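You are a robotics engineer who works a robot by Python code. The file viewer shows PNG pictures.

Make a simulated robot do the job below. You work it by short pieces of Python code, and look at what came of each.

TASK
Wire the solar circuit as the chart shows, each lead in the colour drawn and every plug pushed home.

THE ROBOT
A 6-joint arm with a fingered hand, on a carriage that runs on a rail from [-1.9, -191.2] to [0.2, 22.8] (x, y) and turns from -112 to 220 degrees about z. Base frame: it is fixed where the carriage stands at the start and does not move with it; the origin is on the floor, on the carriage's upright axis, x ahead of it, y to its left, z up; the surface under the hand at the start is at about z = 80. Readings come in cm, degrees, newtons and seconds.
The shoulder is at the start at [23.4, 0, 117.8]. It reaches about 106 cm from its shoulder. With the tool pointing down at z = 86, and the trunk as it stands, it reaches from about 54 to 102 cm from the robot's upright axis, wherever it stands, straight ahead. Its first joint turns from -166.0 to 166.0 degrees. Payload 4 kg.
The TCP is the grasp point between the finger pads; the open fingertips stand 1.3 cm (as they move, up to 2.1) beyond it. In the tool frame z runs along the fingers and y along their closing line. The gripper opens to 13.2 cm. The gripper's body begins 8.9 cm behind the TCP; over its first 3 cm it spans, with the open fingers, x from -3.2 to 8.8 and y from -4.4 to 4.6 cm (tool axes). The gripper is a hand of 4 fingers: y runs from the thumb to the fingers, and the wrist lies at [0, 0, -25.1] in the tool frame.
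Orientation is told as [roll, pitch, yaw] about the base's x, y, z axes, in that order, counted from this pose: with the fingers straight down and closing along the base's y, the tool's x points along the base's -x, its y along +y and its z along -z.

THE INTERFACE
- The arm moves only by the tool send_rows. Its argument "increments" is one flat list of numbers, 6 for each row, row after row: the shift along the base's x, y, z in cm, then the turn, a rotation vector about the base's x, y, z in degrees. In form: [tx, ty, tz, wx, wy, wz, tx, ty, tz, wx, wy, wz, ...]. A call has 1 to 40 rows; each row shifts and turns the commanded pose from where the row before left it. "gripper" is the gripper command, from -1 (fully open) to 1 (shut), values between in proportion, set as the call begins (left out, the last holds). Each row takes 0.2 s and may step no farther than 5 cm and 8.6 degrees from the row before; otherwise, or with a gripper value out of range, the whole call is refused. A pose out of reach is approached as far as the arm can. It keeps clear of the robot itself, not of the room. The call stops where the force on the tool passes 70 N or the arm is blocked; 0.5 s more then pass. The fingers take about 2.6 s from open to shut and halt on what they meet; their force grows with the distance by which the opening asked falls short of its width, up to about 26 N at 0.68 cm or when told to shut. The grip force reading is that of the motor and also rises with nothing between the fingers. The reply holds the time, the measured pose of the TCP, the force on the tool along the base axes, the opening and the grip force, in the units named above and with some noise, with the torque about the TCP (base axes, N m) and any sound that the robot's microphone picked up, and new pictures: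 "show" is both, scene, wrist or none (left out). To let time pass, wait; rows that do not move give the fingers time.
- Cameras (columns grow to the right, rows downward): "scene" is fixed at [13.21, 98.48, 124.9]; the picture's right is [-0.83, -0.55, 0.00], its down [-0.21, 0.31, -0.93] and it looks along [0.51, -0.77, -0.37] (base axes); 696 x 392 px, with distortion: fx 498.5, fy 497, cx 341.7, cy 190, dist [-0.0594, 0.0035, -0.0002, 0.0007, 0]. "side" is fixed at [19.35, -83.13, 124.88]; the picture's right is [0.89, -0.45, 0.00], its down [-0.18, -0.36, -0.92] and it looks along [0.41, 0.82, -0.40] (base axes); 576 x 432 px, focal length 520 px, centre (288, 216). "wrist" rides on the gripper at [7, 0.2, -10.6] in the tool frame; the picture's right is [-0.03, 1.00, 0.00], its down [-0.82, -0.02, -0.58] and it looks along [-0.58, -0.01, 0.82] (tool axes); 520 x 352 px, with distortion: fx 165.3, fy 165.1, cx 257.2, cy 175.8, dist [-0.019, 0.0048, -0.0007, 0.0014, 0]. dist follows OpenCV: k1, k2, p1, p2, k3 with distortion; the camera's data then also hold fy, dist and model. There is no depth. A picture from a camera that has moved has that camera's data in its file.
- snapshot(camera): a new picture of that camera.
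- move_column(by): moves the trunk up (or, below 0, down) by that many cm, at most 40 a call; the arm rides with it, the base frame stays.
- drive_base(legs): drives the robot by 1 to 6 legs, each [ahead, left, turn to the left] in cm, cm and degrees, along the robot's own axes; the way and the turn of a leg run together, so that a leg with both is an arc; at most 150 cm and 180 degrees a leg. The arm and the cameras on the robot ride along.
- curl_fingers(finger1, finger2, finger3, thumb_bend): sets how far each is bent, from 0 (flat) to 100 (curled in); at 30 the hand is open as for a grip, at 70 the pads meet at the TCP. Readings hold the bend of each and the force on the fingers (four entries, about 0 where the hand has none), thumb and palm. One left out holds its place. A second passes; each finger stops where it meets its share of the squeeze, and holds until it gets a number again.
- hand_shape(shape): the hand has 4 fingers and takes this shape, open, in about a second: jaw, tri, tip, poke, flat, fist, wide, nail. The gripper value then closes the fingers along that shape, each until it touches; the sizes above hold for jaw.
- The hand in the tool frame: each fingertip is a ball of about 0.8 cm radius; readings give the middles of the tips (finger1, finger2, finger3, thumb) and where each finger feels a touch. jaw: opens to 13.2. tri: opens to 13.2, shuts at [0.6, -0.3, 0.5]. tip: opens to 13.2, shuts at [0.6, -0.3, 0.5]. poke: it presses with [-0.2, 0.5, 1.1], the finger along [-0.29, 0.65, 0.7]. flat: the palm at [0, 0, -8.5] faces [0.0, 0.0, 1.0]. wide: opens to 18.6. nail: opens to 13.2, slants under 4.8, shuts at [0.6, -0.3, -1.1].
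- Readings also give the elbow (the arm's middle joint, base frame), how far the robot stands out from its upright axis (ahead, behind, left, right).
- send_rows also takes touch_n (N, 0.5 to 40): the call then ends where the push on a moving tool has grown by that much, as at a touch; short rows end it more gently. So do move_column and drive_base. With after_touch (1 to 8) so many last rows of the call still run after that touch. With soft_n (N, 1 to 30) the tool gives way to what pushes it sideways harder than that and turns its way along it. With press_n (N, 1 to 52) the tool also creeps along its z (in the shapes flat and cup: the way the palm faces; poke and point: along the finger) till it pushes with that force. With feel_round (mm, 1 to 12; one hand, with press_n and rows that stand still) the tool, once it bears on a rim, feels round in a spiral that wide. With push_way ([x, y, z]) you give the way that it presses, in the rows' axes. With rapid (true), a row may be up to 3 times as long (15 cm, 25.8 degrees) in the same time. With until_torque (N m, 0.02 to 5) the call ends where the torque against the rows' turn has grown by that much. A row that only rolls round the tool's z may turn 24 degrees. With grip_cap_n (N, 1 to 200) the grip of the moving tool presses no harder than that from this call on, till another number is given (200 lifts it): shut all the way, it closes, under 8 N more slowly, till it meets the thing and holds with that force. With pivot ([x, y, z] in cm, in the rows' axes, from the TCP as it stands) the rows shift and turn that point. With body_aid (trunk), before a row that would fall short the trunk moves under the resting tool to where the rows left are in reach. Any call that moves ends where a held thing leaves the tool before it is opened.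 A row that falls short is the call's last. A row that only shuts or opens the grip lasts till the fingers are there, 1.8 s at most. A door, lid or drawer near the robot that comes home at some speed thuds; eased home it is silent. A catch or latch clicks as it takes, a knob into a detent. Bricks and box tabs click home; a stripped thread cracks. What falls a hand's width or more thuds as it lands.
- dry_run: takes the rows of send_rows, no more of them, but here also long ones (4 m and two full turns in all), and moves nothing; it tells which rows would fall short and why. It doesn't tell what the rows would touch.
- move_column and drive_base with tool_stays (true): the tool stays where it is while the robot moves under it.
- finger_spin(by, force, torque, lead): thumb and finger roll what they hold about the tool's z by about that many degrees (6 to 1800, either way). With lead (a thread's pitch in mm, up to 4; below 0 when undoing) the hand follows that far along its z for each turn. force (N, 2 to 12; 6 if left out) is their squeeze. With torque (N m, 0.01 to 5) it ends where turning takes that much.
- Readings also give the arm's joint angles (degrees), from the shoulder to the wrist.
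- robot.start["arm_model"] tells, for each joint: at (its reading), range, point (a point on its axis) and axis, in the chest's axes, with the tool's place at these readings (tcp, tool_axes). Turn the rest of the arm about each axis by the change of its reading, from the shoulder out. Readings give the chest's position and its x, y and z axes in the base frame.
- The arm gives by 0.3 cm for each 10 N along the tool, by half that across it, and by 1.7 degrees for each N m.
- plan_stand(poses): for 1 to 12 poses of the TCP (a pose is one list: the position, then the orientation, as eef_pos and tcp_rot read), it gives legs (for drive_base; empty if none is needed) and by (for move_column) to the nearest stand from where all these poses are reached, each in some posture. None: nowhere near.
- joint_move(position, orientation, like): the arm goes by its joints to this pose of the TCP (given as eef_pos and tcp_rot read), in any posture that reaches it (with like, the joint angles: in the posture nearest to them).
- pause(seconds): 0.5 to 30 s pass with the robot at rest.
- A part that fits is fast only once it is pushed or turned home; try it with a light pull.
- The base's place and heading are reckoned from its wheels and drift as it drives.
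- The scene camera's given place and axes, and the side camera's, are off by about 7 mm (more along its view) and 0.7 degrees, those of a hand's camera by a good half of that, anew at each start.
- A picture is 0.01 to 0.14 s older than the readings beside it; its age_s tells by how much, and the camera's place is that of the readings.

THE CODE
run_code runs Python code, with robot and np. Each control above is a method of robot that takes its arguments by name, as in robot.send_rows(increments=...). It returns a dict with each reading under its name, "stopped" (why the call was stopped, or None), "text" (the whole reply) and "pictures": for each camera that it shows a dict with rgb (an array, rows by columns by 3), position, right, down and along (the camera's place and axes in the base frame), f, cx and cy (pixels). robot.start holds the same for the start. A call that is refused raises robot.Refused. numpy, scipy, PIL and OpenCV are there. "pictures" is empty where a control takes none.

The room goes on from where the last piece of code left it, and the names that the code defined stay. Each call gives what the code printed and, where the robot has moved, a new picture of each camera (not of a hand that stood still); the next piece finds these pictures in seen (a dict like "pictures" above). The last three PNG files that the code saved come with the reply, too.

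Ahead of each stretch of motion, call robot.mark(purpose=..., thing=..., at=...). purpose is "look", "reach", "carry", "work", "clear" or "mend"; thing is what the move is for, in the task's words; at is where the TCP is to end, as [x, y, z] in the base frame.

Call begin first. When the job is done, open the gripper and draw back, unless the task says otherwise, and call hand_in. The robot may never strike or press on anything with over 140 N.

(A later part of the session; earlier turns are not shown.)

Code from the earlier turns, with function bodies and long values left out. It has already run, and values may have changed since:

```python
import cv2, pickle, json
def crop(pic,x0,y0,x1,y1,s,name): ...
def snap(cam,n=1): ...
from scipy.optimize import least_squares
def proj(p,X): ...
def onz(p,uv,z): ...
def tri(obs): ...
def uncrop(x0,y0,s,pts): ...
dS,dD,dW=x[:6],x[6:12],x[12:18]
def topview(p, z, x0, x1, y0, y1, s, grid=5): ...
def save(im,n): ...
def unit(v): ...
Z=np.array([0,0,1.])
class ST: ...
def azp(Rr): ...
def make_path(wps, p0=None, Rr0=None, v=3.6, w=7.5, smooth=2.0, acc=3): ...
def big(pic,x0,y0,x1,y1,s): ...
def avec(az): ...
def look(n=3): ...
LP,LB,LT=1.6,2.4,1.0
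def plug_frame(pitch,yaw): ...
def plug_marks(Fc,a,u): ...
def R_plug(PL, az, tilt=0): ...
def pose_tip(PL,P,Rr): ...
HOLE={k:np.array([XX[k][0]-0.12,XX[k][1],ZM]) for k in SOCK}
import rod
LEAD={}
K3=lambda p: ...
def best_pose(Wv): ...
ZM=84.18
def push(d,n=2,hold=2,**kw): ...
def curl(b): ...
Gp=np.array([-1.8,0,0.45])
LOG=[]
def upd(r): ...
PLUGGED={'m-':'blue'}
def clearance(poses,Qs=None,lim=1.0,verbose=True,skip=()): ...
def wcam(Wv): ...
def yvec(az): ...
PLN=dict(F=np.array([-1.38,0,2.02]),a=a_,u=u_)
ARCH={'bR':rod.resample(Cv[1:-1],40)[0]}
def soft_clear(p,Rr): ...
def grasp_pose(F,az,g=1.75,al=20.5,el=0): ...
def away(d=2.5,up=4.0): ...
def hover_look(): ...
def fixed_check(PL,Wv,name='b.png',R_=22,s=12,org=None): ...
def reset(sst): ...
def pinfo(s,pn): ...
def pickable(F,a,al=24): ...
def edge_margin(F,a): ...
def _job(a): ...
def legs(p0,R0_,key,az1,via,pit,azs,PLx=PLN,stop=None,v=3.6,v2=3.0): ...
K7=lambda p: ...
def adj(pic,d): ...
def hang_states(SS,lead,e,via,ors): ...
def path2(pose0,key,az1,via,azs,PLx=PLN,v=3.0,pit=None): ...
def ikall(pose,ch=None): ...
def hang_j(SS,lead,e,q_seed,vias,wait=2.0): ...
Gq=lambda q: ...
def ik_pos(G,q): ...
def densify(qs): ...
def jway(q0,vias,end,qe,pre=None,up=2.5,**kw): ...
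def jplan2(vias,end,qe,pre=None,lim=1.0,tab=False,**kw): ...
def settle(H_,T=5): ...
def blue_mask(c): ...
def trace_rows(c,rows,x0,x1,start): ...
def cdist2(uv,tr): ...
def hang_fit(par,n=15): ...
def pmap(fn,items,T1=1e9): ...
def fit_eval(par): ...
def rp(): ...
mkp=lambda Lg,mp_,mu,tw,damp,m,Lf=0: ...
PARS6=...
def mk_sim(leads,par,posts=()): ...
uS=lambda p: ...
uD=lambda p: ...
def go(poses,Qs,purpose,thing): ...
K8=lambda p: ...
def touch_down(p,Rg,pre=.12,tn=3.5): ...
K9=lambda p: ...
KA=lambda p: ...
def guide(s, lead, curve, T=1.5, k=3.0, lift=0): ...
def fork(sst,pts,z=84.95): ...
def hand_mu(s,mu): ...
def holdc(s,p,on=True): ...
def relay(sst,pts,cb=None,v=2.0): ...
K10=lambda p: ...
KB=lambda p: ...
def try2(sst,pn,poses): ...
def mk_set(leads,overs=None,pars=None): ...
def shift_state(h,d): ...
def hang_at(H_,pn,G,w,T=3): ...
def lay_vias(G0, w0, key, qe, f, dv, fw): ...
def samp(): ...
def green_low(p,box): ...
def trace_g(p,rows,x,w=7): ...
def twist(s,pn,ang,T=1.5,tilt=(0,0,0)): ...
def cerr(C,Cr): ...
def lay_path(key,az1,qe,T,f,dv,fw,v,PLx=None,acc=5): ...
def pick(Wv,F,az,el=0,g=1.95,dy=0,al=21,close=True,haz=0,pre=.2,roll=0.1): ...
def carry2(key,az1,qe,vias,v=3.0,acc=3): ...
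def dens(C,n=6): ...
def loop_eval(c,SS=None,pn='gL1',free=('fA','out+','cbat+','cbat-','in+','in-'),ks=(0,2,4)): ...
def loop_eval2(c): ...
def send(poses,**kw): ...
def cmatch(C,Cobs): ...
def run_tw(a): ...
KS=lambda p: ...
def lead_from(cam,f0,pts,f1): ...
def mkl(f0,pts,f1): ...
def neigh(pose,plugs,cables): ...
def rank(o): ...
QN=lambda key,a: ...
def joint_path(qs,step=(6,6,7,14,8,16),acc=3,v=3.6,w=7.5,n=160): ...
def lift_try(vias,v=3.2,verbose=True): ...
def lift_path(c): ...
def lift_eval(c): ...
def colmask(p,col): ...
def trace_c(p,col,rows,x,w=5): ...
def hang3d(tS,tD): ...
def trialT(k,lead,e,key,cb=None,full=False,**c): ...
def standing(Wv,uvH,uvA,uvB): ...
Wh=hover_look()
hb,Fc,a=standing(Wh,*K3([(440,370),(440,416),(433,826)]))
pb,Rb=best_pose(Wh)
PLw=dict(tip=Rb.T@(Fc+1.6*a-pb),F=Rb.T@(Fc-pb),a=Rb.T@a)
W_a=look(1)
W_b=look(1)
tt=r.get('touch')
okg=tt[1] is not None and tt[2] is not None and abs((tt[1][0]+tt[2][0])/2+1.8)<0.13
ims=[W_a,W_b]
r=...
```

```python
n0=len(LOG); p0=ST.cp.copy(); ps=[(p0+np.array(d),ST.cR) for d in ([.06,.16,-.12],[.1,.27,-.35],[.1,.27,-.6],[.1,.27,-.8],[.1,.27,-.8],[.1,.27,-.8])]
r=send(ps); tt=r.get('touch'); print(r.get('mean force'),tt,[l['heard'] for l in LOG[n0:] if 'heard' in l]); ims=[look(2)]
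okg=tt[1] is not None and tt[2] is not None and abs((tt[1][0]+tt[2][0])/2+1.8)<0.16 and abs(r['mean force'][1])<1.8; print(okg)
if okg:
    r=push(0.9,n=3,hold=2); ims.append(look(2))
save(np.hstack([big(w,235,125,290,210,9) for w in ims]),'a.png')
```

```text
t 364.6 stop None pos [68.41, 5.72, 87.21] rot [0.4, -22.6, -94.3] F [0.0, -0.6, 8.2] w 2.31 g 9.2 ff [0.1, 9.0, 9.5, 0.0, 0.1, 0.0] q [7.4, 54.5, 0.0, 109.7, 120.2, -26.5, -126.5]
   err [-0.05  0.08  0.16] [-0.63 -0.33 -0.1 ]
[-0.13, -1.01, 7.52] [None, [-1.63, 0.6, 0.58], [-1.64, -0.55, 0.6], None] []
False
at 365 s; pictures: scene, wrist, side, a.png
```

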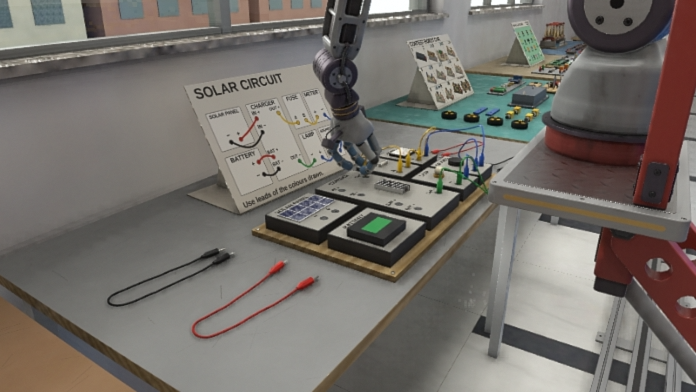

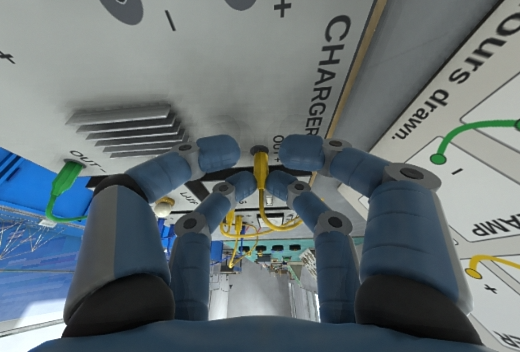

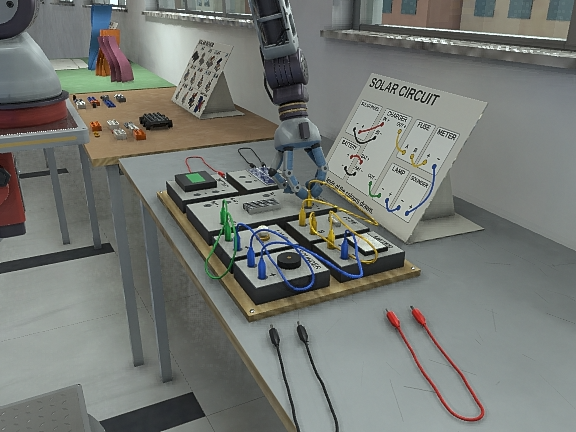

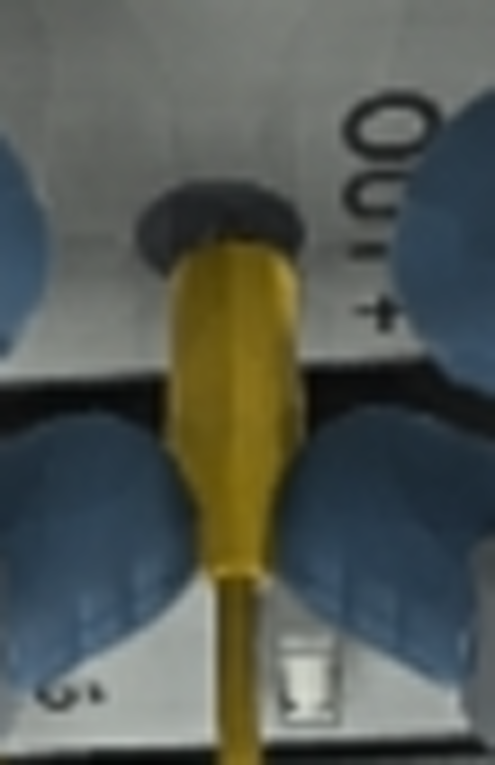

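```python
n0=len(LOG); r=push([0,0.04,-0.9],n=3,hold=2); print([l['heard'] for l in LOG[n0:] if 'heard' in l]); save(big(look(2),235,125,290,210,9),'a.png')
```

```text
HEARD snap
t 366.2 stop None pos [68.35, 5.81, 86.23] rot [0.5, -22.9, -94.3] F [-0.6, -3.9, 5.4] w 2.28 g 6.8 ff [0.1, 7.3, 7.0, 0.1, 0.1, 0.1] q [7.5, 55.7, 0.0, 109.3, 118.7, -26.1, -125.0]
   err [-0.11  0.13  0.08] [-0.93 -0.4  -0.06]
   mean [0.28, -3.13, 11.44] tip [68.13  4.22 83.21] [None, [-1.74, 0.72, 0.69], [-1.63, -0.48, 0.56], None] [[-1.77, 1.25, 0.7], [-1.76, -1.03, 0.68]] ['heard'] []
['snap']
at 366 s; pictures: scene, wrist, side, a.png
```

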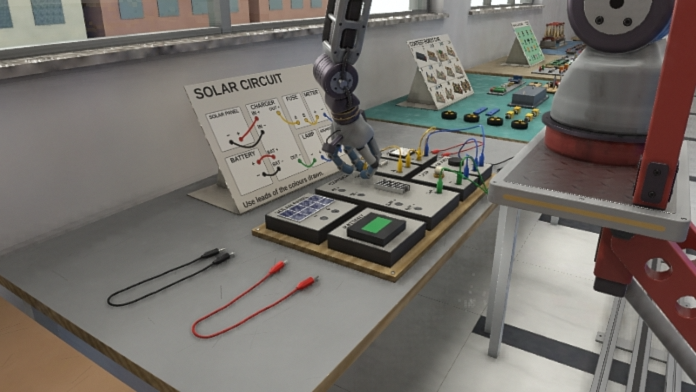

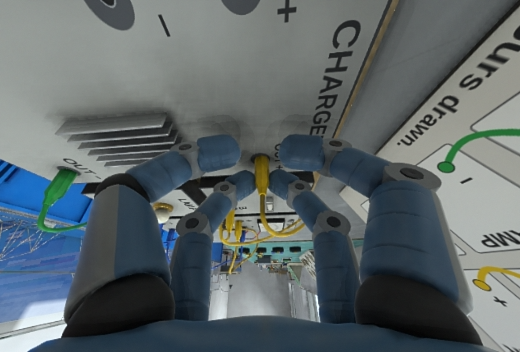

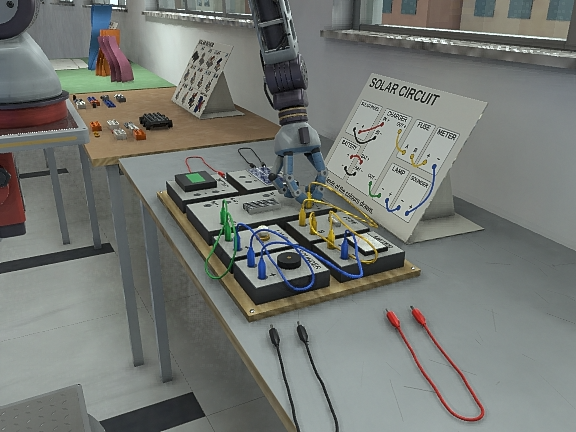

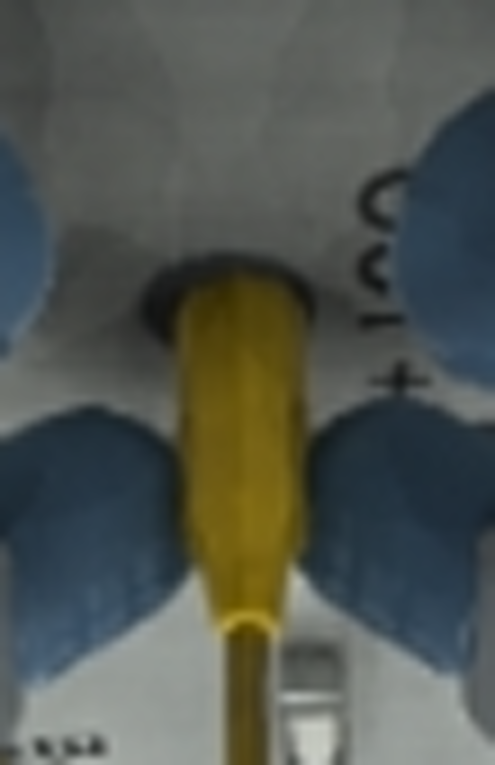

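```python
robot.mark(purpose='clear',thing='yellow plug in OUT+',at=[float(x) for x in ST.cp])
curl(64); PLUGGED['out+']='yellow'; Wv=look(2); crop(Wv,235,125,290,210,8,'a.png')
a_,u_=plug_frame(25.5,0); PLN0=PLN if 'PLN0' not in globals() else PLN0
PLR=dict(F=np.array([-1.14,0,2.2]),a=a_,u=u_,tip=np.array([-1.14,0,2.2])+LP*a_)
def az_scan2(key,extra=(),ch=None,rg=range(-180,180,15)):
    ch=ST.chest if ch is None else ch; sv=dict(PLUGGED); PLUGGED.update({k:'x' for k in extra}); out=[]
    for a in rg:
        pose=pose_tip(PLR,HOLE[key]-[0,0,1.25],R_plug(PLR,a)); w=clearance([pose],lim=2,verbose=False)
        v=min([x[0] for k,x in w.items() if not(k[1].startswith('box') and int(k[1][3:])<8)]+[2]); d=np.linalg.norm(pose[0]-25.1*pose[1][:,2]-ch)
        out.append(f'{a}:{v:.1f}'+('x' if d<31.5 else ''))
    PLUGGED.clear(); PLUGGED.update(sv); print(key,extra,' '.join(out))
CH3=np.array([18.4,2.5,124.2])
az_scan2('bat-',(),CH3); az_scan2('cbat-',(),CH3); az_scan2('bat-',('cbat-',),CH3); az_scan2('cbat-',('bat-',),CH3)
B=('bat-','cbat-'); az_scan2('bat+',B,CH3); az_scan2('cbat+',B,CH3); az_scan2('bat+',B+('cbat+',),CH3); az_scan2('cbat+',B+('bat+',),CH3)
B4=B+('bat+','cbat+')
az_scan2('sol+',B4); az_scan2('in+',B4+('sol+',)); az_scan2('sol-',B4+('sol+','in+')); az_scan2('in-',B4+('sol+','in+','sol-'))
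az_scan2('sol-',B4); az_scan2('in-',B4+('sol-',)); az_scan2('sol+',B4+('sol-','in-')); az_scan2('in+',B4+('sol-','in-','sol+'))
```

```text
curl 64 bend [70.0, 64.0, 64.0, 46.0] ff [0.0, 0.0, 0.1, 0.0, 0.0, 0.1] F [0.06, -0.98, 1.39] [[1.79, 1.7, -1.34], [-1.83, 1.89, 0.61], [-1.84, -1.8, 0.56], [1.87, -2.0, -1.12]] None None
bat- () -180:-0.0x -165:-0.0x -150:0.1x -135:0.2x -120:0.6x -105:1.1 -90:1.6 -75:1.1 -60:0.6 -45:0.2 -30:0.1 -15:-0.0 0:-0.1 15:-0.2 30:-0.2 45:-0.2 60:-0.2 75:-0.2 90:-0.2 105:-0.2 120:-0.2 135:-0.2 150:-0.0 165:-0.0
cbat- () -180:2.0x -165:2.0x -150:2.0x -135:1.4x -120:2.0x -105:2.0 -90:1.9 -75:1.7 -60:2.0 -45:1.5 -30:2.0 -15:2.0 0:1.7 15:2.0 30:2.0 45:2.0 60:2.0 75:2.0 90:2.0 105:2.0 120:2.0 135:2.0 150:2.0 165:2.0x
bat- ('cbat-',) -180:-0.0x -165:-0.0x -150:0.1x -135:-0.7x -120:0.1x -105:1.1 -90:1.6 -75:1.1 -60:0.0 -45:-0.6 -30:0.1 -15:-0.0 0:-0.1 15:-0.2 30:-0.2 45:-0.2 60:-0.2 75:-0.2 90:-0.2 105:-0.2 120:-0.2 135:-0.2 150:-0.0 165:-0.0
cbat- ('bat-',) -180:2.0x -165:2.0x -150:2.0x -135:1.4x -120:2.0x -105:2.0 -90:1.9 -75:1.7 -60:2.0 -45:1.5 -30:2.0 -15:2.0 0:1.7 15:2.0 30:0.7 45:-0.7 60:0.1 75:1.2 90:2.0 105:1.2 120:0.0 135:-0.6 150:0.8 165:2.0x
bat+ ('bat-', 'cbat-') -180:-0.1 -165:-0.8 -150:-0.9 -135:-0.2 -120:-0.1 -105:-0.4 -90:-0.1 -75:0.2 -60:0.8 -45:0.4 -30:0.1 -15:-0.0 0:-0.0 15:-0.0 30:-0.0 45:-0.2 60:-0.2 75:-0.2 90:-0.2 105:-0.4 120:-0.2 135:-0.3 150:-1.0 165:-0.7
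cbat+ ('bat-', 'cbat-') -180:0.3x -165:-0.8x -150:-1.0x -135:-0.3x -120:0.0 -105:-0.3 -90:-0.0 -75:0.7 -60:0.8 -45:0.4 -30:0.4 -15:0.6 0:1.0 15:1.9 30:2.0 45:1.8 60:1.3 75:0.2 90:-0.1 105:-0.3 120:0.1 135:-0.4 150:-1.1 165:-0.7
bat+ ('bat-', 'cbat-', 'cbat+') -180:-0.1 -165:-0.8 -150:-0.9 -135:-0.6 -120:-0.1 -105:-0.4 -90:-0.1 -75:0.2 -60:0.1 -45:-0.7 -30:0.1 -15:-0.0 0:-0.0 15:-0.0 30:-0.0 45:-0.2 60:-0.2 75:-0.2 90:-0.2 105:-0.4 120:-0.2 135:-0.3 150:-1.0 165:-0.7
cbat+ ('bat-', 'cbat-', 'bat+') -180:0.3x -165:-0.8x -150:-1.0x -135:-0.3x -120:0.0 -105:-0.3 -90:-0.0 -75:0.7 -60:0.8 -45:0.4 -30:0.4 -15:0.6 0:1.0 15:1.9 30:0.8 45:-0.6 60:0.0 75:0.2 90:-0.1 105:-0.3 120:0.1 135:-0.7 150:-1.1 165:-0.7
sol+ ('bat-', 'cbat-', 'bat+', 'cbat+') -180:2.0 -165:2.0 -150:1.5 -135:1.5 -120:1.0 -105:1.7 -90:2.0 -75:2.0 -60:2.0 -45:2.0 -30:2.0 -15:2.0 0:2.0 15:2.0 30:2.0 45:2.0 60:2.0 75:2.0 90:2.0 105:2.0 120:1.7 135:1.5 150:1.1 165:1.5
in+ ('bat-', 'cbat-', 'bat+', 'cbat+', 'sol+') -180:1.5 -165:1.9 -150:2.0 -135:1.8 -120:2.0 -105:1.6 -90:1.6 -75:2.0 -60:2.0 -45:1.8 -30:2.0 -15:2.0 0:2.0 15:2.0 30:2.0 45:2.0 60:2.0 75:2.0 90:2.0 105:2.0 120:2.0 135:2.0 150:2.0 165:2.0
sol- ('bat-', 'cbat-', 'bat+', 'cbat+', 'sol+', 'in+') -180:-0.4 -165:-0.8 -150:-0.3 -135:-0.0 -120:-0.8 -105:-0.5 -90:0.3 -75:-0.6 -60:-0.7 -45:-0.0 -30:-0.3 -15:-0.8 0:-0.4 15:0.3 30:0.9 45:1.5 60:2.0 75:2.0 90:2.0 105:2.0 120:1.7 135:1.4 150:0.9 165:0.3
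in- ('bat-', 'cbat-', 'bat+', 'cbat+', 'sol+', 'in+', 'sol-') -180:0.9 -165:0.6 -150:0.4 -135:0.3 -120:0.2 -105:0.7 -90:0.4 -75:0.2 -60:0.4 -45:-0.7 -30:-1.3 -15:-0.6 0:0.4 15:-0.3 30:-0.9 45:-1.0 60:0.1 75:0.5 90:0.6 105:1.2 120:1.6 135:0.7 150:1.4 165:1.9
sol- ('bat-', 'cbat-', 'bat+', 'cbat+') -180:2.0 -165:2.0 -150:1.6 -135:1.5 -120:1.7 -105:2.0 -90:2.0 -75:2.0 -60:2.0 -45:2.0 -30:2.0 -15:2.0 0:2.0 15:2.0 30:2.0 45:2.0 60:2.0 75:2.0 90:2.0 105:2.0 120:1.7 135:1.5 150:1.6 165:2.0
in- ('bat-', 'cbat-', 'bat+', 'cbat+', 'sol-') -180:0.9 -165:0.6 -150:0.4 -135:0.3 -120:0.2 -105:0.7 -90:0.4 -75:0.2 -60:0.4 -45:0.8 -30:1.8 -15:1.9 0:2.0 15:2.0 30:2.0 45:2.0 60:2.0 75:2.0 90:2.0 105:2.0 120:1.6 135:0.7 150:1.4 165:1.9
sol+ ('bat-', 'cbat-', 'bat+', 'cbat+', 'sol-', 'in-') -180:-0.4 -165:0.3 -150:0.9 -135:1.4 -120:1.0 -105:1.7 -90:2.0 -75:2.0 -60:2.0 -45:1.4 -30:0.9 -15:0.3 0:-0.4 15:-0.8 30:-0.3 45:-0.0 60:-0.8 75:-0.5 90:0.3 105:-0.6 120:-0.7 135:-0.0 150:-0.3 165:-0.8
in+ ('bat-', 'cbat-', 'bat+', 'cbat+', 'sol-', 'in-', 'sol+') -180:0.4 -165:-0.3 -150:-0.9 -135:-1.0 -120:0.1 -105:0.5 -90:0.6 -75:1.2 -60:1.9 -45:1.8 -30:2.0 -15:2.0 0:2.0 15:2.0 30:2.0 45:2.0 60:2.0 75:1.5 90:0.8 105:0.5 120:0.6 135:-0.7 150:-1.3 165:-0.6
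at 367 s; pictures: scene, wrist, side, a.png
```

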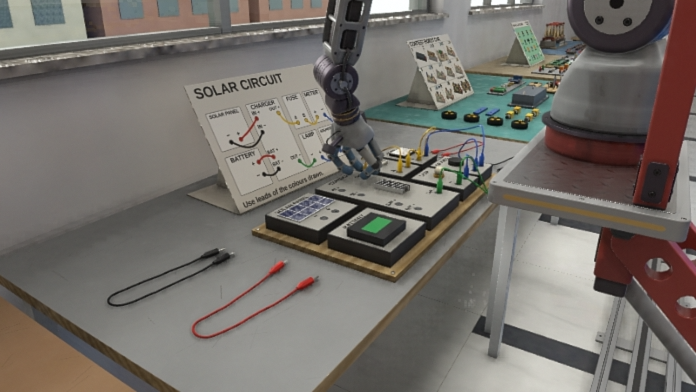

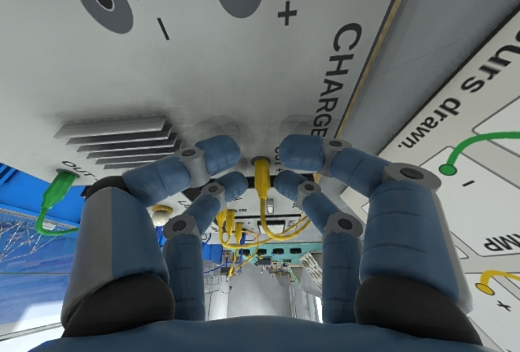

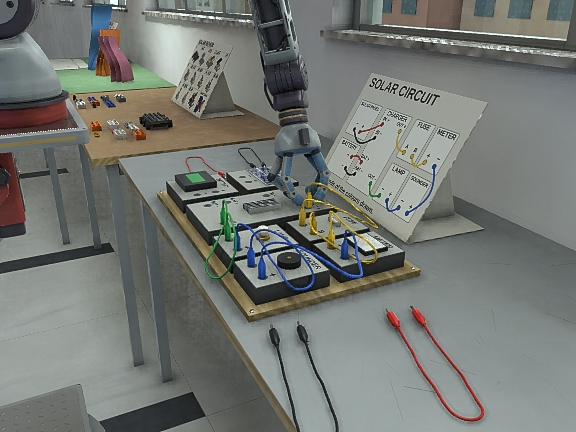

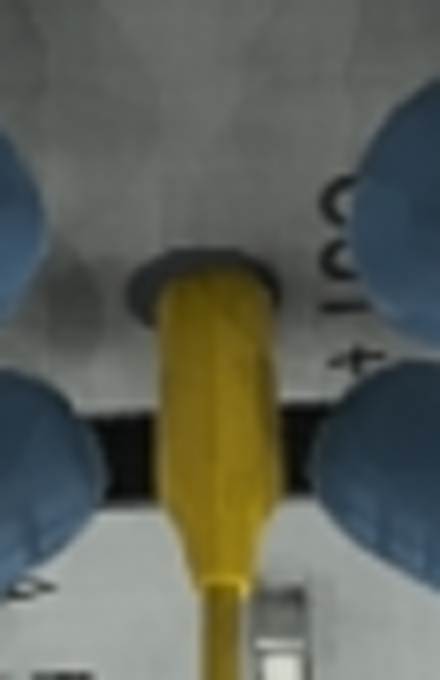

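```python
ARCH['y3']=dens(np.array([[68.3,4,88],[68.5,3.2,89.8],[70,0,89],[73,-6,86.5]]),3)
poses,Qs=jplan2([((66,5,99.5),(92,12,-103))],None,None,pre=away(1.0,5),v=3.2,w=8.2,acc=3,tab=True)
r=go(poses,Qs,'reach','right-hand black lead')
if r and not r['stopped'] and 'out of reach' not in r['text']:
    robot.mark(purpose='reach',thing='right-hand black lead',at=[float(x) for x in ST.cp+[0,-18,0]])
    r=upd(robot.drive_base(legs=[[0,-18,0]])); print(r['text'])
```

```text
rows 9 margin [140.  62.  18.  40.  88.  41.] q6 nearest 0: 4.0 end [  24.   32.  129.   92.   12. -103.]
close: [(('tip', 'plug out+'), (0.36, 0)), (('dist', 'plug out+'), (0.67, 0))]
soft [1, 1, 2, 4, 5, 6, 8, 9, 10]
0 [68.39  3.98 87.26] [ 86. 112.] roll 0 [   8.   55.  109.  122.  -26. -129.]
1 [68.45  4.28 89.06] [ 86. 112.] roll 0 [   7.   52.  110.  124.  -27. -131.]
2 [68.48  4.41 91.74] [ 86. 110.] roll 3 [   8.   48.  113.  124.  -25. -131.]
3 [68.27  4.23 93.47] [ 86. 107.] roll 8 [  10.   44.  118.  118.  -18. -126.]
4 [67.77  4.44 94.85] [ 85. 102.] roll 12 [  13.   41.  122.  112.  -11. -121.]
5 [67.41  4.57 96.18] [84. 97.] roll 16 [  16.   38.  124.  106.   -4. -115.]
6 [67.    4.6  97.79] [81. 89.] roll 19 [  20.   35.  127.   99.    4. -109.]
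7 [66.41  4.82 98.92] [79. 84.] roll 20 [  22.   33.  128.   94.    9. -105.]
8 [66.   5.  99.5] [78. 81.] roll 21 [  24.   32.  129.   92.   12. -103.]
dry: every row is in reach
fingertips at the last pose, as now bent (base frame): [[67.5, 8.1, 102.2], [67.6, 4.7, 100.0], [64.3, 5.4, 98.8], [64.1, 8.9, 100.7]]
t 369.4 stop None pos [66.02, 6.88, 100.24] rot [21.1, 7.6, -99.6] F [-1.0, -0.1, -1.0] w 2.35 g 0.1 ff [0.0, 0.0, 0.0, 0.1, 0.0, 0.0] q [23.7, 32.1, 0.0, 129.5, 93.2, 11.8, -103.8]
   err [-0.08  0.15  0.04] [ 0.03 -0.11 -0.28]
time: 371.1
eef_pos: [65.85, -11.15, 100.15]
tcp_rot: [21.1, 7.5, -99.5]
contact_force: [-0.2, 0.1, 0.4]
torque: [0.02, 0.0, 0.01]
width: 2.35
grip_force: 0.0
shape: fingers
bend: [70.0, 64.0, 64.0, 50.0]
finger forces: [0.0, 0.0, 0.0, 0.0, 0.0, 0.1]
fingertips: [[1.79, 1.7, -1.34], [-1.83, 1.89, 0.61], [-1.84, -1.8, 0.56], [1.87, -2.0, -1.12]]
joint angles: [23.7, 32.2, 0.0, 129.5, 93.1, 11.8, -103.8]
elbow: [42.08, -6.3, 158.26]
trunk travel left (down, up): [-55.6, 7.2]
robot x, y, heading: [0.1, 3.91, 0.0]
stands out: [71.0, 30.0, 42.1, 218.2]
chest position: [18.3, 3.79, 124.17]
chest axes: [[1.0, 0.004, 0.0], [-0.004, 1.0, 0.0], [0.0, 0.0, 1.0]]
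at 371 s; pictures: scene, wrist, side
```

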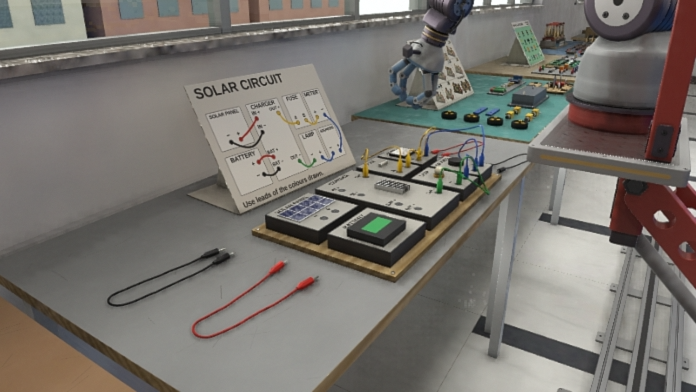

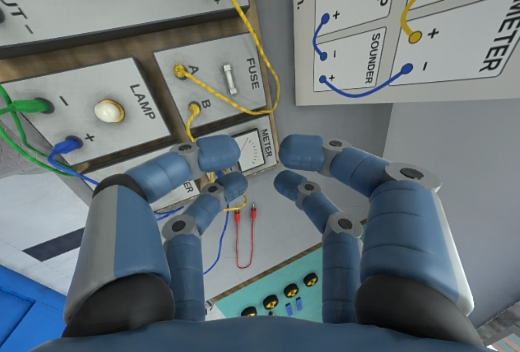

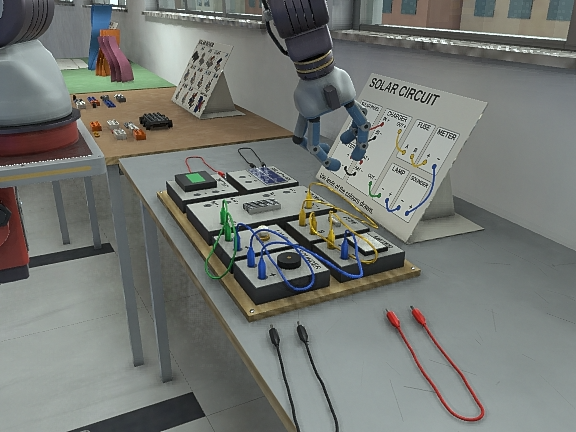

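```python
Wv=look(); ST.cp,ST.cR=best_pose(Wv); print(ST.chest,robot.dry_run(increments=[0.]*6)['text'],ST.cp+np.array(ST.tips)@ST.cR.T)
HOLE['fA']=np.array([62.82,-3.14,ZM]); HOLE['lamp-']=np.array([47.92,-2.95,ZM]); HOLE['out+']=np.array([68.25,3.9,ZM]); HOLE['out-']=np.array([49.7,4.11,ZM])
cw=wcam(Wv); im=big(Wv,0,30,280,170,5)
for k in ('fA','fB','lamp-','lamp+'):
    for dz in (0,3.4):
        u=proj(cw,HOLE[k]+[0,0,dz]).ravel(); cv2.circle(im,(int((u[0]+.5)*5),int((u[1]-30+.5)*5)),2,(255,0,255),-1)
save(im,'a.png')
Sx=adj(snap('scene',3),dS);Dx=adj(snap('side',3),dD)
save(big(Dx,255,295,500,432,6),'b.png'); print({k:(np.round(LEAD[k][0],1).tolist(),LEAD[k][1:]) for k in ('rR',) }, list(LEAD))
save(big(Sx,470,140,560,185,12),'c.png')
```

```text
[ 18.3    3.79 124.17] every row is in reach
fingertips at the last pose, as now bent (base frame): [[67.3, -9.8, 102.3], [67.4, -13.3, 100.0], [64.1, -12.5, 98.9], [63.9, -9.1, 100.7]] [[ 67.22  -9.83 102.22]
 [ 67.53 -13.3  100.02]
 [ 64.14 -12.58  98.76]
 [ 63.94  -9.   100.71]]
{'rR': ([[66.3, -35.0], [64.9, -38.9], [64.0, -42.4], [63.3, -45.3], [62.1, -48.3], [61.4, -50.5], [60.5, -51.6], [59.1, -51.9], [57.9, -51.0], [57.6, -49.5], [58.0, -47.4], [58.7, -45.1], [59.4, -42.0], [61.1, -38.0], [62.4, -34.0]], (74, 73))} ['bR', 'yR', 'rR', 'yL', 'bL', 'rL', 'gL', 'kL']
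at 371 s; pictures: scene, wrist, side, a.png, b.png, c.png
```

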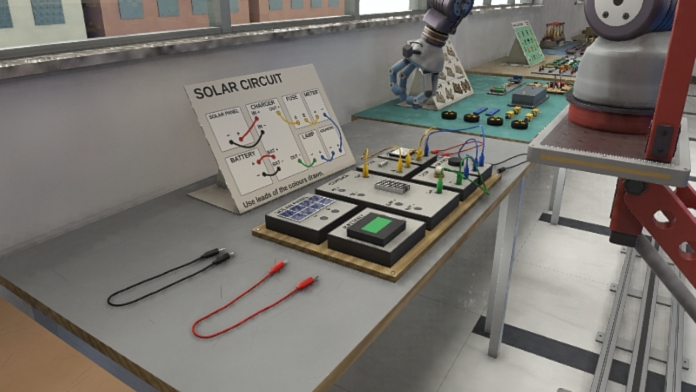

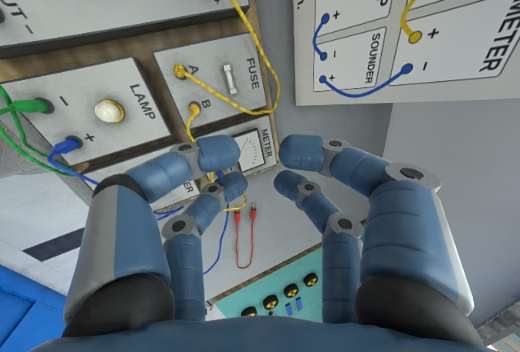

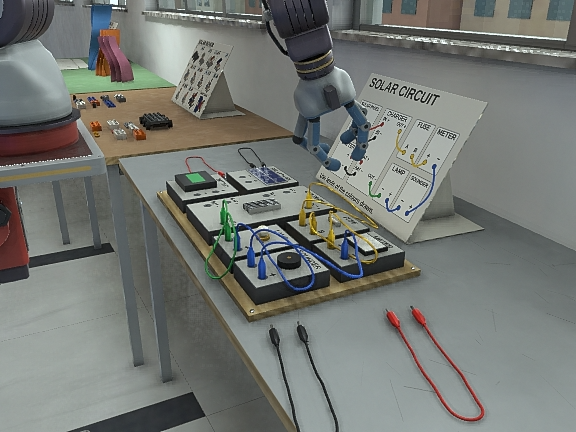

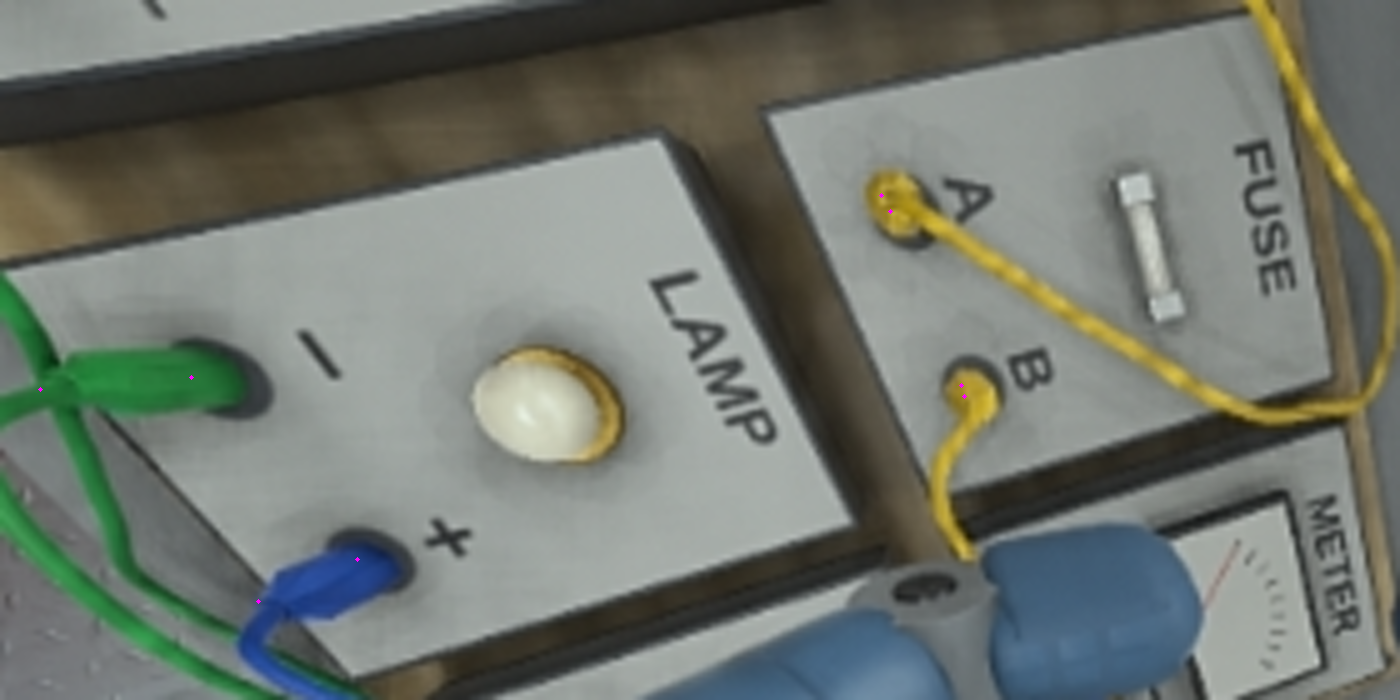

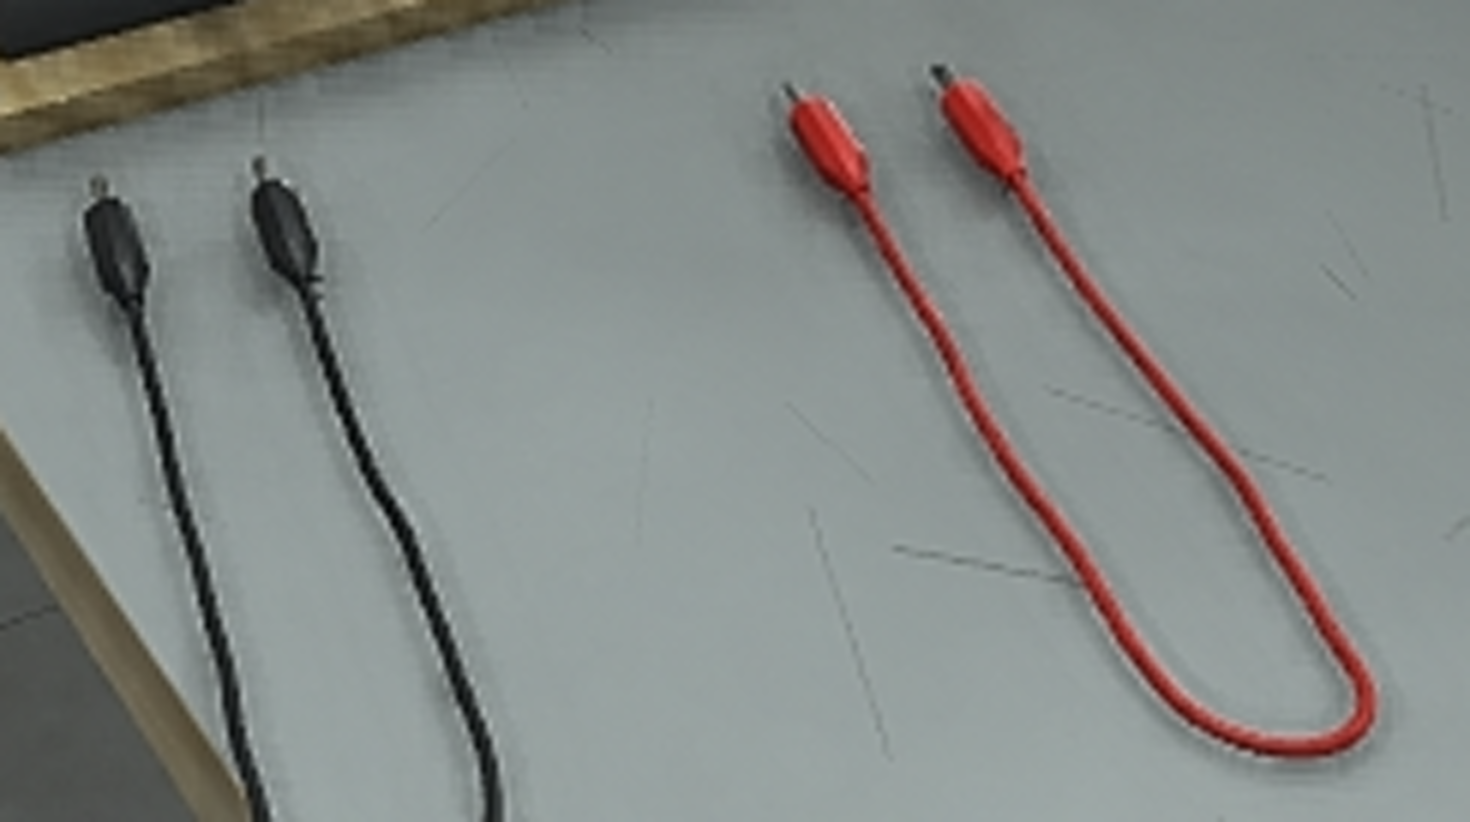

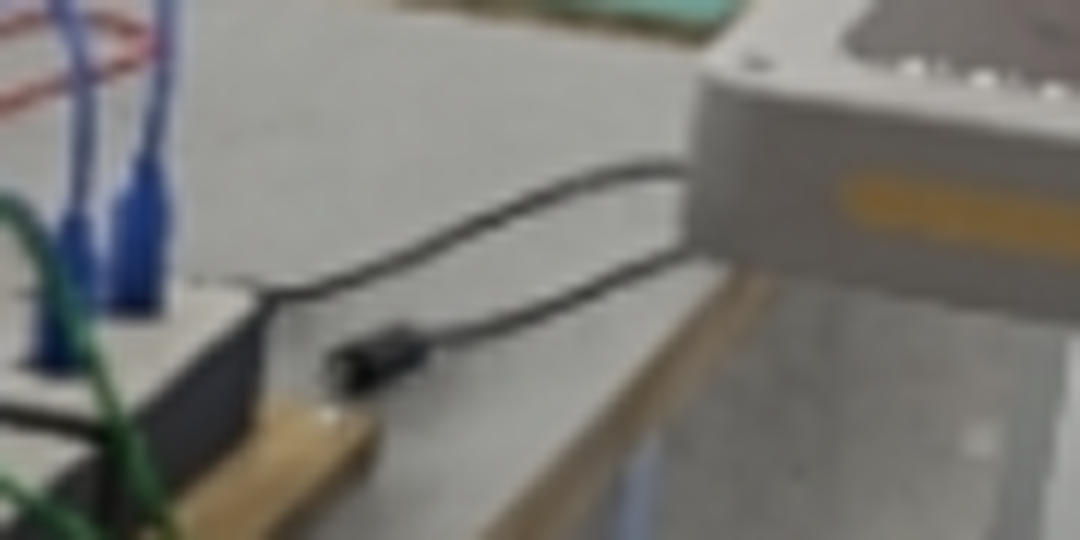

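```python
KD=lambda p: uncrop(255,295,6,p)
rR,FrR=lead_from(Dx,KD([(958,95)])[0],KD([(1014,178),(1090,297),(1170,392),(1235,475),(1300,580),(1355,665),(1366,715),(1330,745),(1270,745),(1200,718),(1140,660),(1075,553),(990,435),(940,337),(860,197)]),KD([(808,112)])[0])
s0=onz(Dx,KD([(307,292),(345,410),(400,525),(450,655),(487,750),(493,815)]),80.23); s1=onz(Dx,KD([(133,310),(170,465),(205,595),(235,710),(260,815)]),80.23); print(s0,s1)
FkR=onz(Dx,KD([(268,196),(104,213)]),80.6); print(FkR)
d=unit(s1[-1]-s1[-3])[:2]; n_=np.array([-d[1],d[0]]); c_=(s0[-1][:2]+s1[-1][:2])/2
P=np.r_[s0[:,:2],[c_+d*1.9+n_*1.7,c_+d*3.3+n_*1.2,c_+d*3.9,c_+d*3.3-n_*1.3,c_+d*1.9-n_*1.8],s1[::-1,:2]]
print(P.round(1),np.linalg.norm(np.diff(P,axis=0),axis=1).sum())
azk=[np.degrees(np.arctan2(*(FkR[i][:2]-P[j])[1::-1])) for i,j in ((0,0),(1,-1))]; print(azk)
LEAD['kR']=(P,*azk); LEAD['rR']=rR
for F_,a in ((FkR[0],azk[0]),(FkR[1],azk[1]),(FrR[0],rR[1]),(FrR[1],rR[2])):
    hp=grasp_pose(F_,a,g=1.95,al=25); print(ikall(hp)[0].round(0),np.linalg.norm(hp[0]-25.1*hp[1][:,2]-ST.chest).round(1),end=' '); clearance([hp],lim=2)
for key,a in (('bat-',-90),('cbat-',-90),('cbat-',-30),('cbat-',0),('cbat-',30),('cbat-',90),('bat+',-60),('cbat+',20),('cbat+',-65)): print(key,a,np.round(ikall(pose_tip(PLR,HOLE[key]+[0,0,1],R_plug(PLR,a)))).tolist())
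```

```text
[[66.89, -31.55, 80.6], [63.05, -30.47, 80.6]] [73. 74.] 38.03630676544065
[[ 48.65 -30.81  80.23]
 [ 47.4  -34.83  80.23]
 [ 46.63 -38.51  80.23]
 [ 45.64 -42.16  80.23]
 [ 44.98 -44.6   80.23]
 [ 44.25 -46.    80.23]] [[ 44.79 -29.62  80.23]
 [ 43.2  -34.72  80.23]
 [ 42.1  -38.53  80.23]
 [ 41.21 -41.56  80.23]
 [ 40.42 -44.08  80.23]]
[[ 49.35 -27.57  80.6 ]
 [ 45.56 -26.43  80.6 ]]
[[ 48.6 -30.8]
 [ 47.4 -34.8]
 [ 46.6 -38.5]
 [ 45.6 -42.2]
 [ 45.  -44.6]
 [ 44.2 -46. ]
 [ 43.4 -47.4]
 [ 42.5 -48.5]
 [ 41.2 -48.8]
 [ 40.1 -47.8]
 [ 40.1 -46.3]
 [ 40.4 -44.1]
 [ 41.2 -41.6]
 [ 42.1 -38.5]
 [ 43.2 -34.7]
 [ 44.8 -29.6]] 40.59290414068668
[np.float64(77.7583196854718), np.float64(76.344358554168)]
[ 65.  82.  75.  34.  84. -76.] 68.3 close: [(('dist', 'table'), (-0.05, 0)), (('tip', 'table'), (0.02, 0)), (('mid', 'table'), (0.72, 0)), (('prox', 'table'), (1.85, 0))]
[ 68.  80.  82.  32.  80. -79.] 65.8 close: [(('dist', 'table'), (-0.05, 0)), (('tip', 'table'), (0.02, 0)), (('mid', 'table'), (0.72, 0)), (('prox', 'table'), (1.85, 0))]
[ 55.  95.  38.  46.  96. -55.] 78.2 close: [(('dist', 'table'), (-0.05, 0)), (('tip', 'table'), (0.02, 0)), (('mid', 'table'), (0.72, 0)), (('prox', 'table'), (1.85, 0))]
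[ 57.  90.  51.  44.  92. -62.] 75.6 close: [(('dist', 'table'), (-0.05, 0)), (('tip', 'table'), (0.02, 0)), (('mid', 'table'), (0.72, 0)), (('prox', 'table'), (1.85, 0))]
bat- -90 [[-9.0, 49.0, 141.0, 118.0, 29.0, 68.0], [-9.0, 49.0, 141.0, -62.0, -29.0, -112.0]]
cbat- -90 [[4.0, 50.0, 141.0, 108.0, 27.0, 65.0], [4.0, 50.0, 141.0, -72.0, -27.0, -115.0]]
cbat- -30 [[-6.0, 51.0, 124.0, 30.0, 30.0, 96.0], [-6.0, 51.0, 124.0, -150.0, -30.0, -84.0]]
cbat- 0 [[-13.0, 52.0, 119.0, 10.0, 35.0, 94.0], [-13.0, 52.0, 119.0, -170.0, -35.0, -86.0]]
cbat- 30 [[-22.0, 52.0, 119.0, -6.0, 35.0, 88.0], [-22.0, 52.0, 119.0, 174.0, -35.0, -92.0]]
cbat- 90 [[-36.0, 50.0, 130.0, -53.0, 26.0, 89.0], [-36.0, 50.0, 130.0, 127.0, -26.0, -91.0]]
bat+ -60 [[-9.0, 51.0, 124.0, 59.0, 28.0, 101.0], [-9.0, 51.0, 124.0, -121.0, -28.0, -79.0]]
cbat+ 20 [[-17.0, 54.0, 111.0, -2.0, 41.0, 89.0], [-17.0, 54.0, 111.0, 178.0, -41.0, -91.0]]
cbat+ -65 [[1.0, 50.0, 126.0, 58.0, 27.0, 97.0], [1.0, 50.0, 126.0, -122.0, -27.0, -83.0]]
at 371 s; pictures: none, as the robot has not moved
```

```python
im=topview(Sx,84.5,58,76,17,36,40,grid=2); im2=topview(Dx,84.5,58,76,17,36,40,grid=2)
save(np.hstack([im,im2]),'a.png')
im=topview(Sx,85.6,44,62,17,36,40,grid=2); im2=topview(Dx,85.6,44,62,17,36,40,grid=2)
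save(np.hstack([im,im2]),'b.png')
```

```text
at 371 s; pictures: a.png, b.png
```

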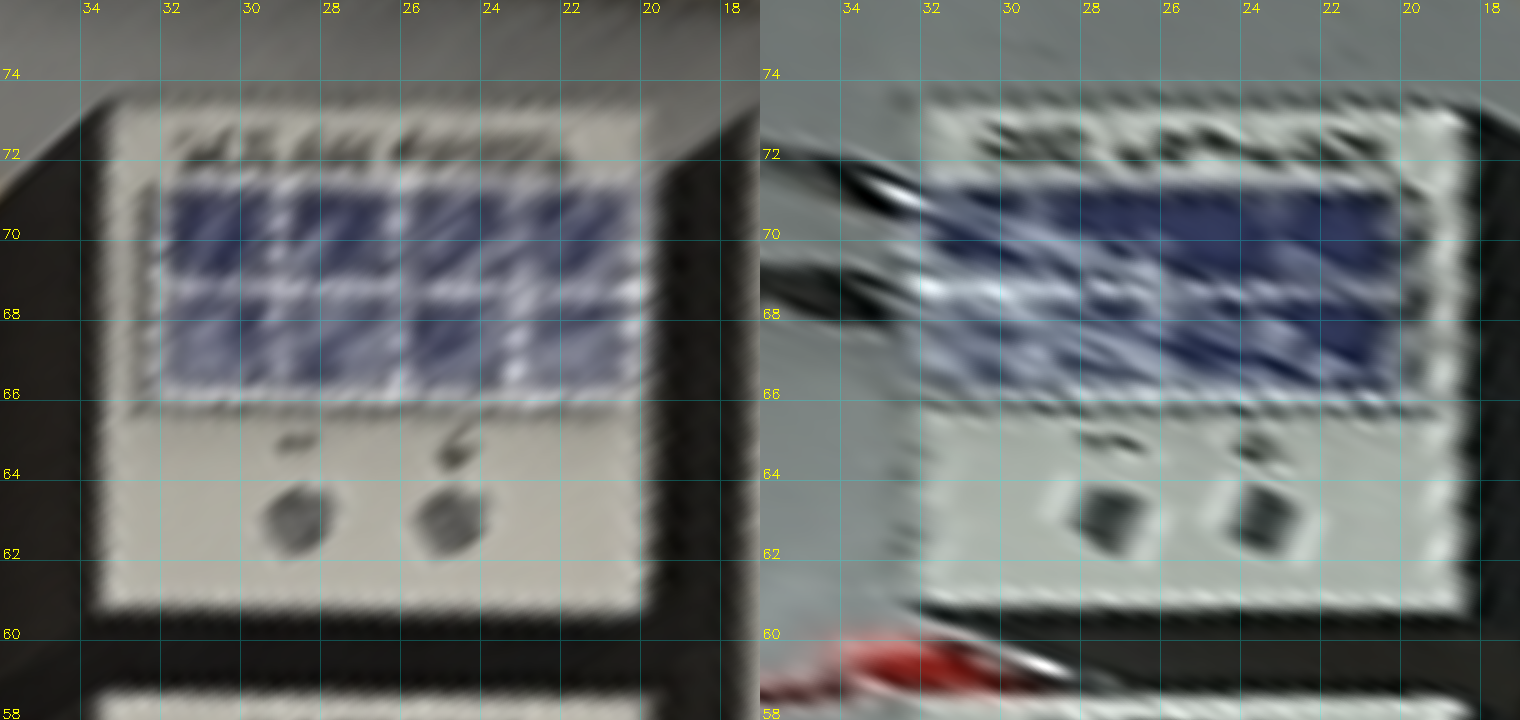

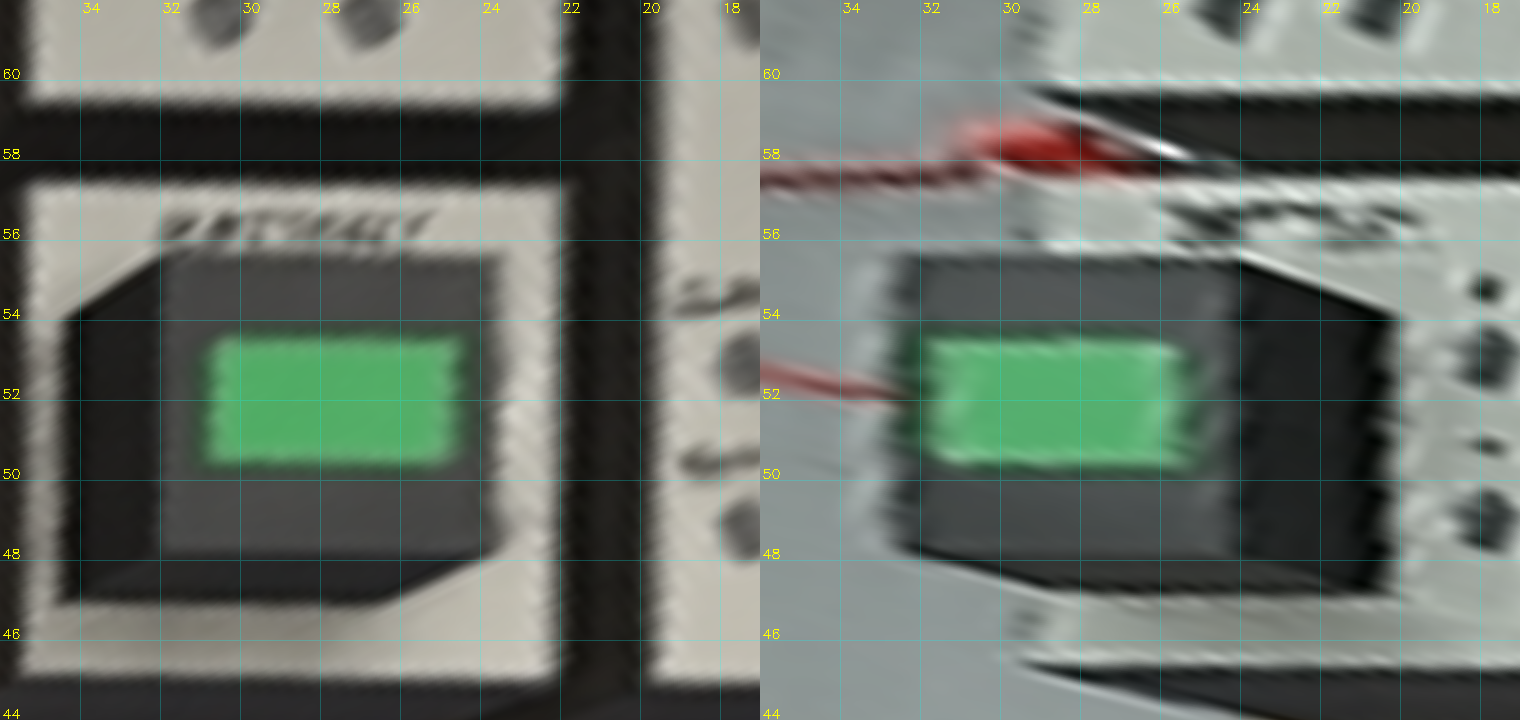

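```python
P=LEAD['kR'][0].copy(); P[6:11]-=d*1.2*np.array([.6,1,1,1,.6])[:,None]; LEAD['kR']=(P,*azk); print(np.linalg.norm(np.diff(P,axis=0),axis=1).sum())
rod.BOXES[8]=((48.1,55.6),(23.9,32.1),(84,85.75))
PANEL=((66,71.5),(20.2,32.2),(84,84.45))
def posts_xml(keys): return ''.join(f'<geom type="capsule" fromto="{rod.f(np.r_[HOLE[k],HOLE[k]+[0,0,3.0]]/100)}" size="0.005"/>' for k in keys)+f'<geom type="box" pos="{rod.f(np.mean(PANEL,1)/100)}" size="{rod.f(np.diff(PANEL,axis=1).ravel()/200)}"/>'
def edge_margin(F,a):
    c=F-1.7*a; best=-3
    for b in [rod.BOXES[i] for i in (1,2,3,4,5,6,7,8,14)]+[PANEL]:
        if abs(F[2]-.55-b[2][1])<0.25: best=max(best,min(c[0]-b[0][0],b[0][1]-c[0],c[1]-b[1][0],b[1][1]-c[1]))
    return best
def evalp(s,lead,e):
    F,a=s.plug(lead+str(1-e)); az,el,worst,w=pickable(F,a,al=26); gp=grasp_pose(F,az,el=el,al=26); C=s.curve(lead); Cf=dens((C if e==0 else C[::-1])[1:8],3)
    ARCH['own']=Cf; sf=soft_clear(*gp); del ARCH['own']
    return dict(F=F,az=az,el=el,clr=worst,soft=sf,w=w,apex=C[8],C=C)
def rank(o):
    a=avec(o['az']); flat=min(abs(o['F'][2]-z) for z in (80.55,84.65,85.0,86.3)); d=np.linalg.norm(o['w']-ST.chest)
    if np.linalg.norm(o['C'][0]-o['C'][-1])<5.5 or not o.get('ok',True) or not 36<d<79.5 or o['w'][0]<36: return -3
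    nb=min([np.linalg.norm(dens(np.c_[LEAD[l][0],LEAD[l][0][:,0]*0],3)[:,:2]-(o['F']-2.5*a)[:2],axis=1).min() for l in LOOSE]+[9]) if o['F'][2]<82 else 9
    return max(-3,min(o['clr'][0],1.5)+0.3*min(o['soft'],2)+0.4*min(edge_margin(o['F'],a),2.5)-max(0,-o['el']-6)*.15-max(0,o['el']-3)*.3-max(0,flat-.3)*2-.7*max(0,4-nb))
LOOSE=['rL','kL']
SK=mk_set(['kR'],pars=PARS6); HW={}
for e in (0,1):
    H0,ps,Qs=hang_j(SK,'kR',e,np.array([66.,81,78,33,82,-77]),[((47,-32,100),(20,62,-76)),((48,-24,122),(5,58,-76))],wait=1.0); H0=settle(H0,2)
    Hc=hang_at(H0,f'kR{e}',(60,22,126),(0,62,-60),T=1)
    for q7 in (-40,-80,-120,-160):
        Hc=hang_at(Hc,f'kR{e}',(60,22,126),(0,62,q7),T=1.5); out=[]
        for k,h in enumerate(Hc):
            s=reset(h[:2]); twist(s,f'kR{e}',[-25,0,25][k%3]); out.append(settle([(s,s.state(),h[2],h[3])],1.5)[0])
        HW[e,q7]=out; C=reset(out[1][:2]).curve('kR'); T_=C[-1 if e==0 else 0]; print(e,q7,np.round(azp(out[0][2][1])),T_.round(1),(C[8]-T_)[:2].round(1))
```

```text
38.327361835016994
0 -40 [155.  90.] [65.3 19.4 88. ] [1.  1.9]
0 -80 [-166.   90.] [65.8 23.3 88. ] [-0.5  2.1]
0 -120 [-128.   90.] [63.8 26.6 88. ] [-1.7  1.4]
0 -160 [-89.  90.] [60. 28. 88.] [-2.2  0. ]
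1 -40 [155.  90.] [65.4 19.5 88. ] [-1.1 -2.1]
1 -80 [-166.   90.] [65.8 23.5 88. ] [ 0.5 -2.3]
1 -120 [-128.   90.] [63.6 26.7 88. ] [ 1.8 -1.5]
1 -160 [-89.  90.] [59.8 28.  88.1] [ 2.4 -0. ]
at 371 s; pictures: none, as the robot has not moved
```

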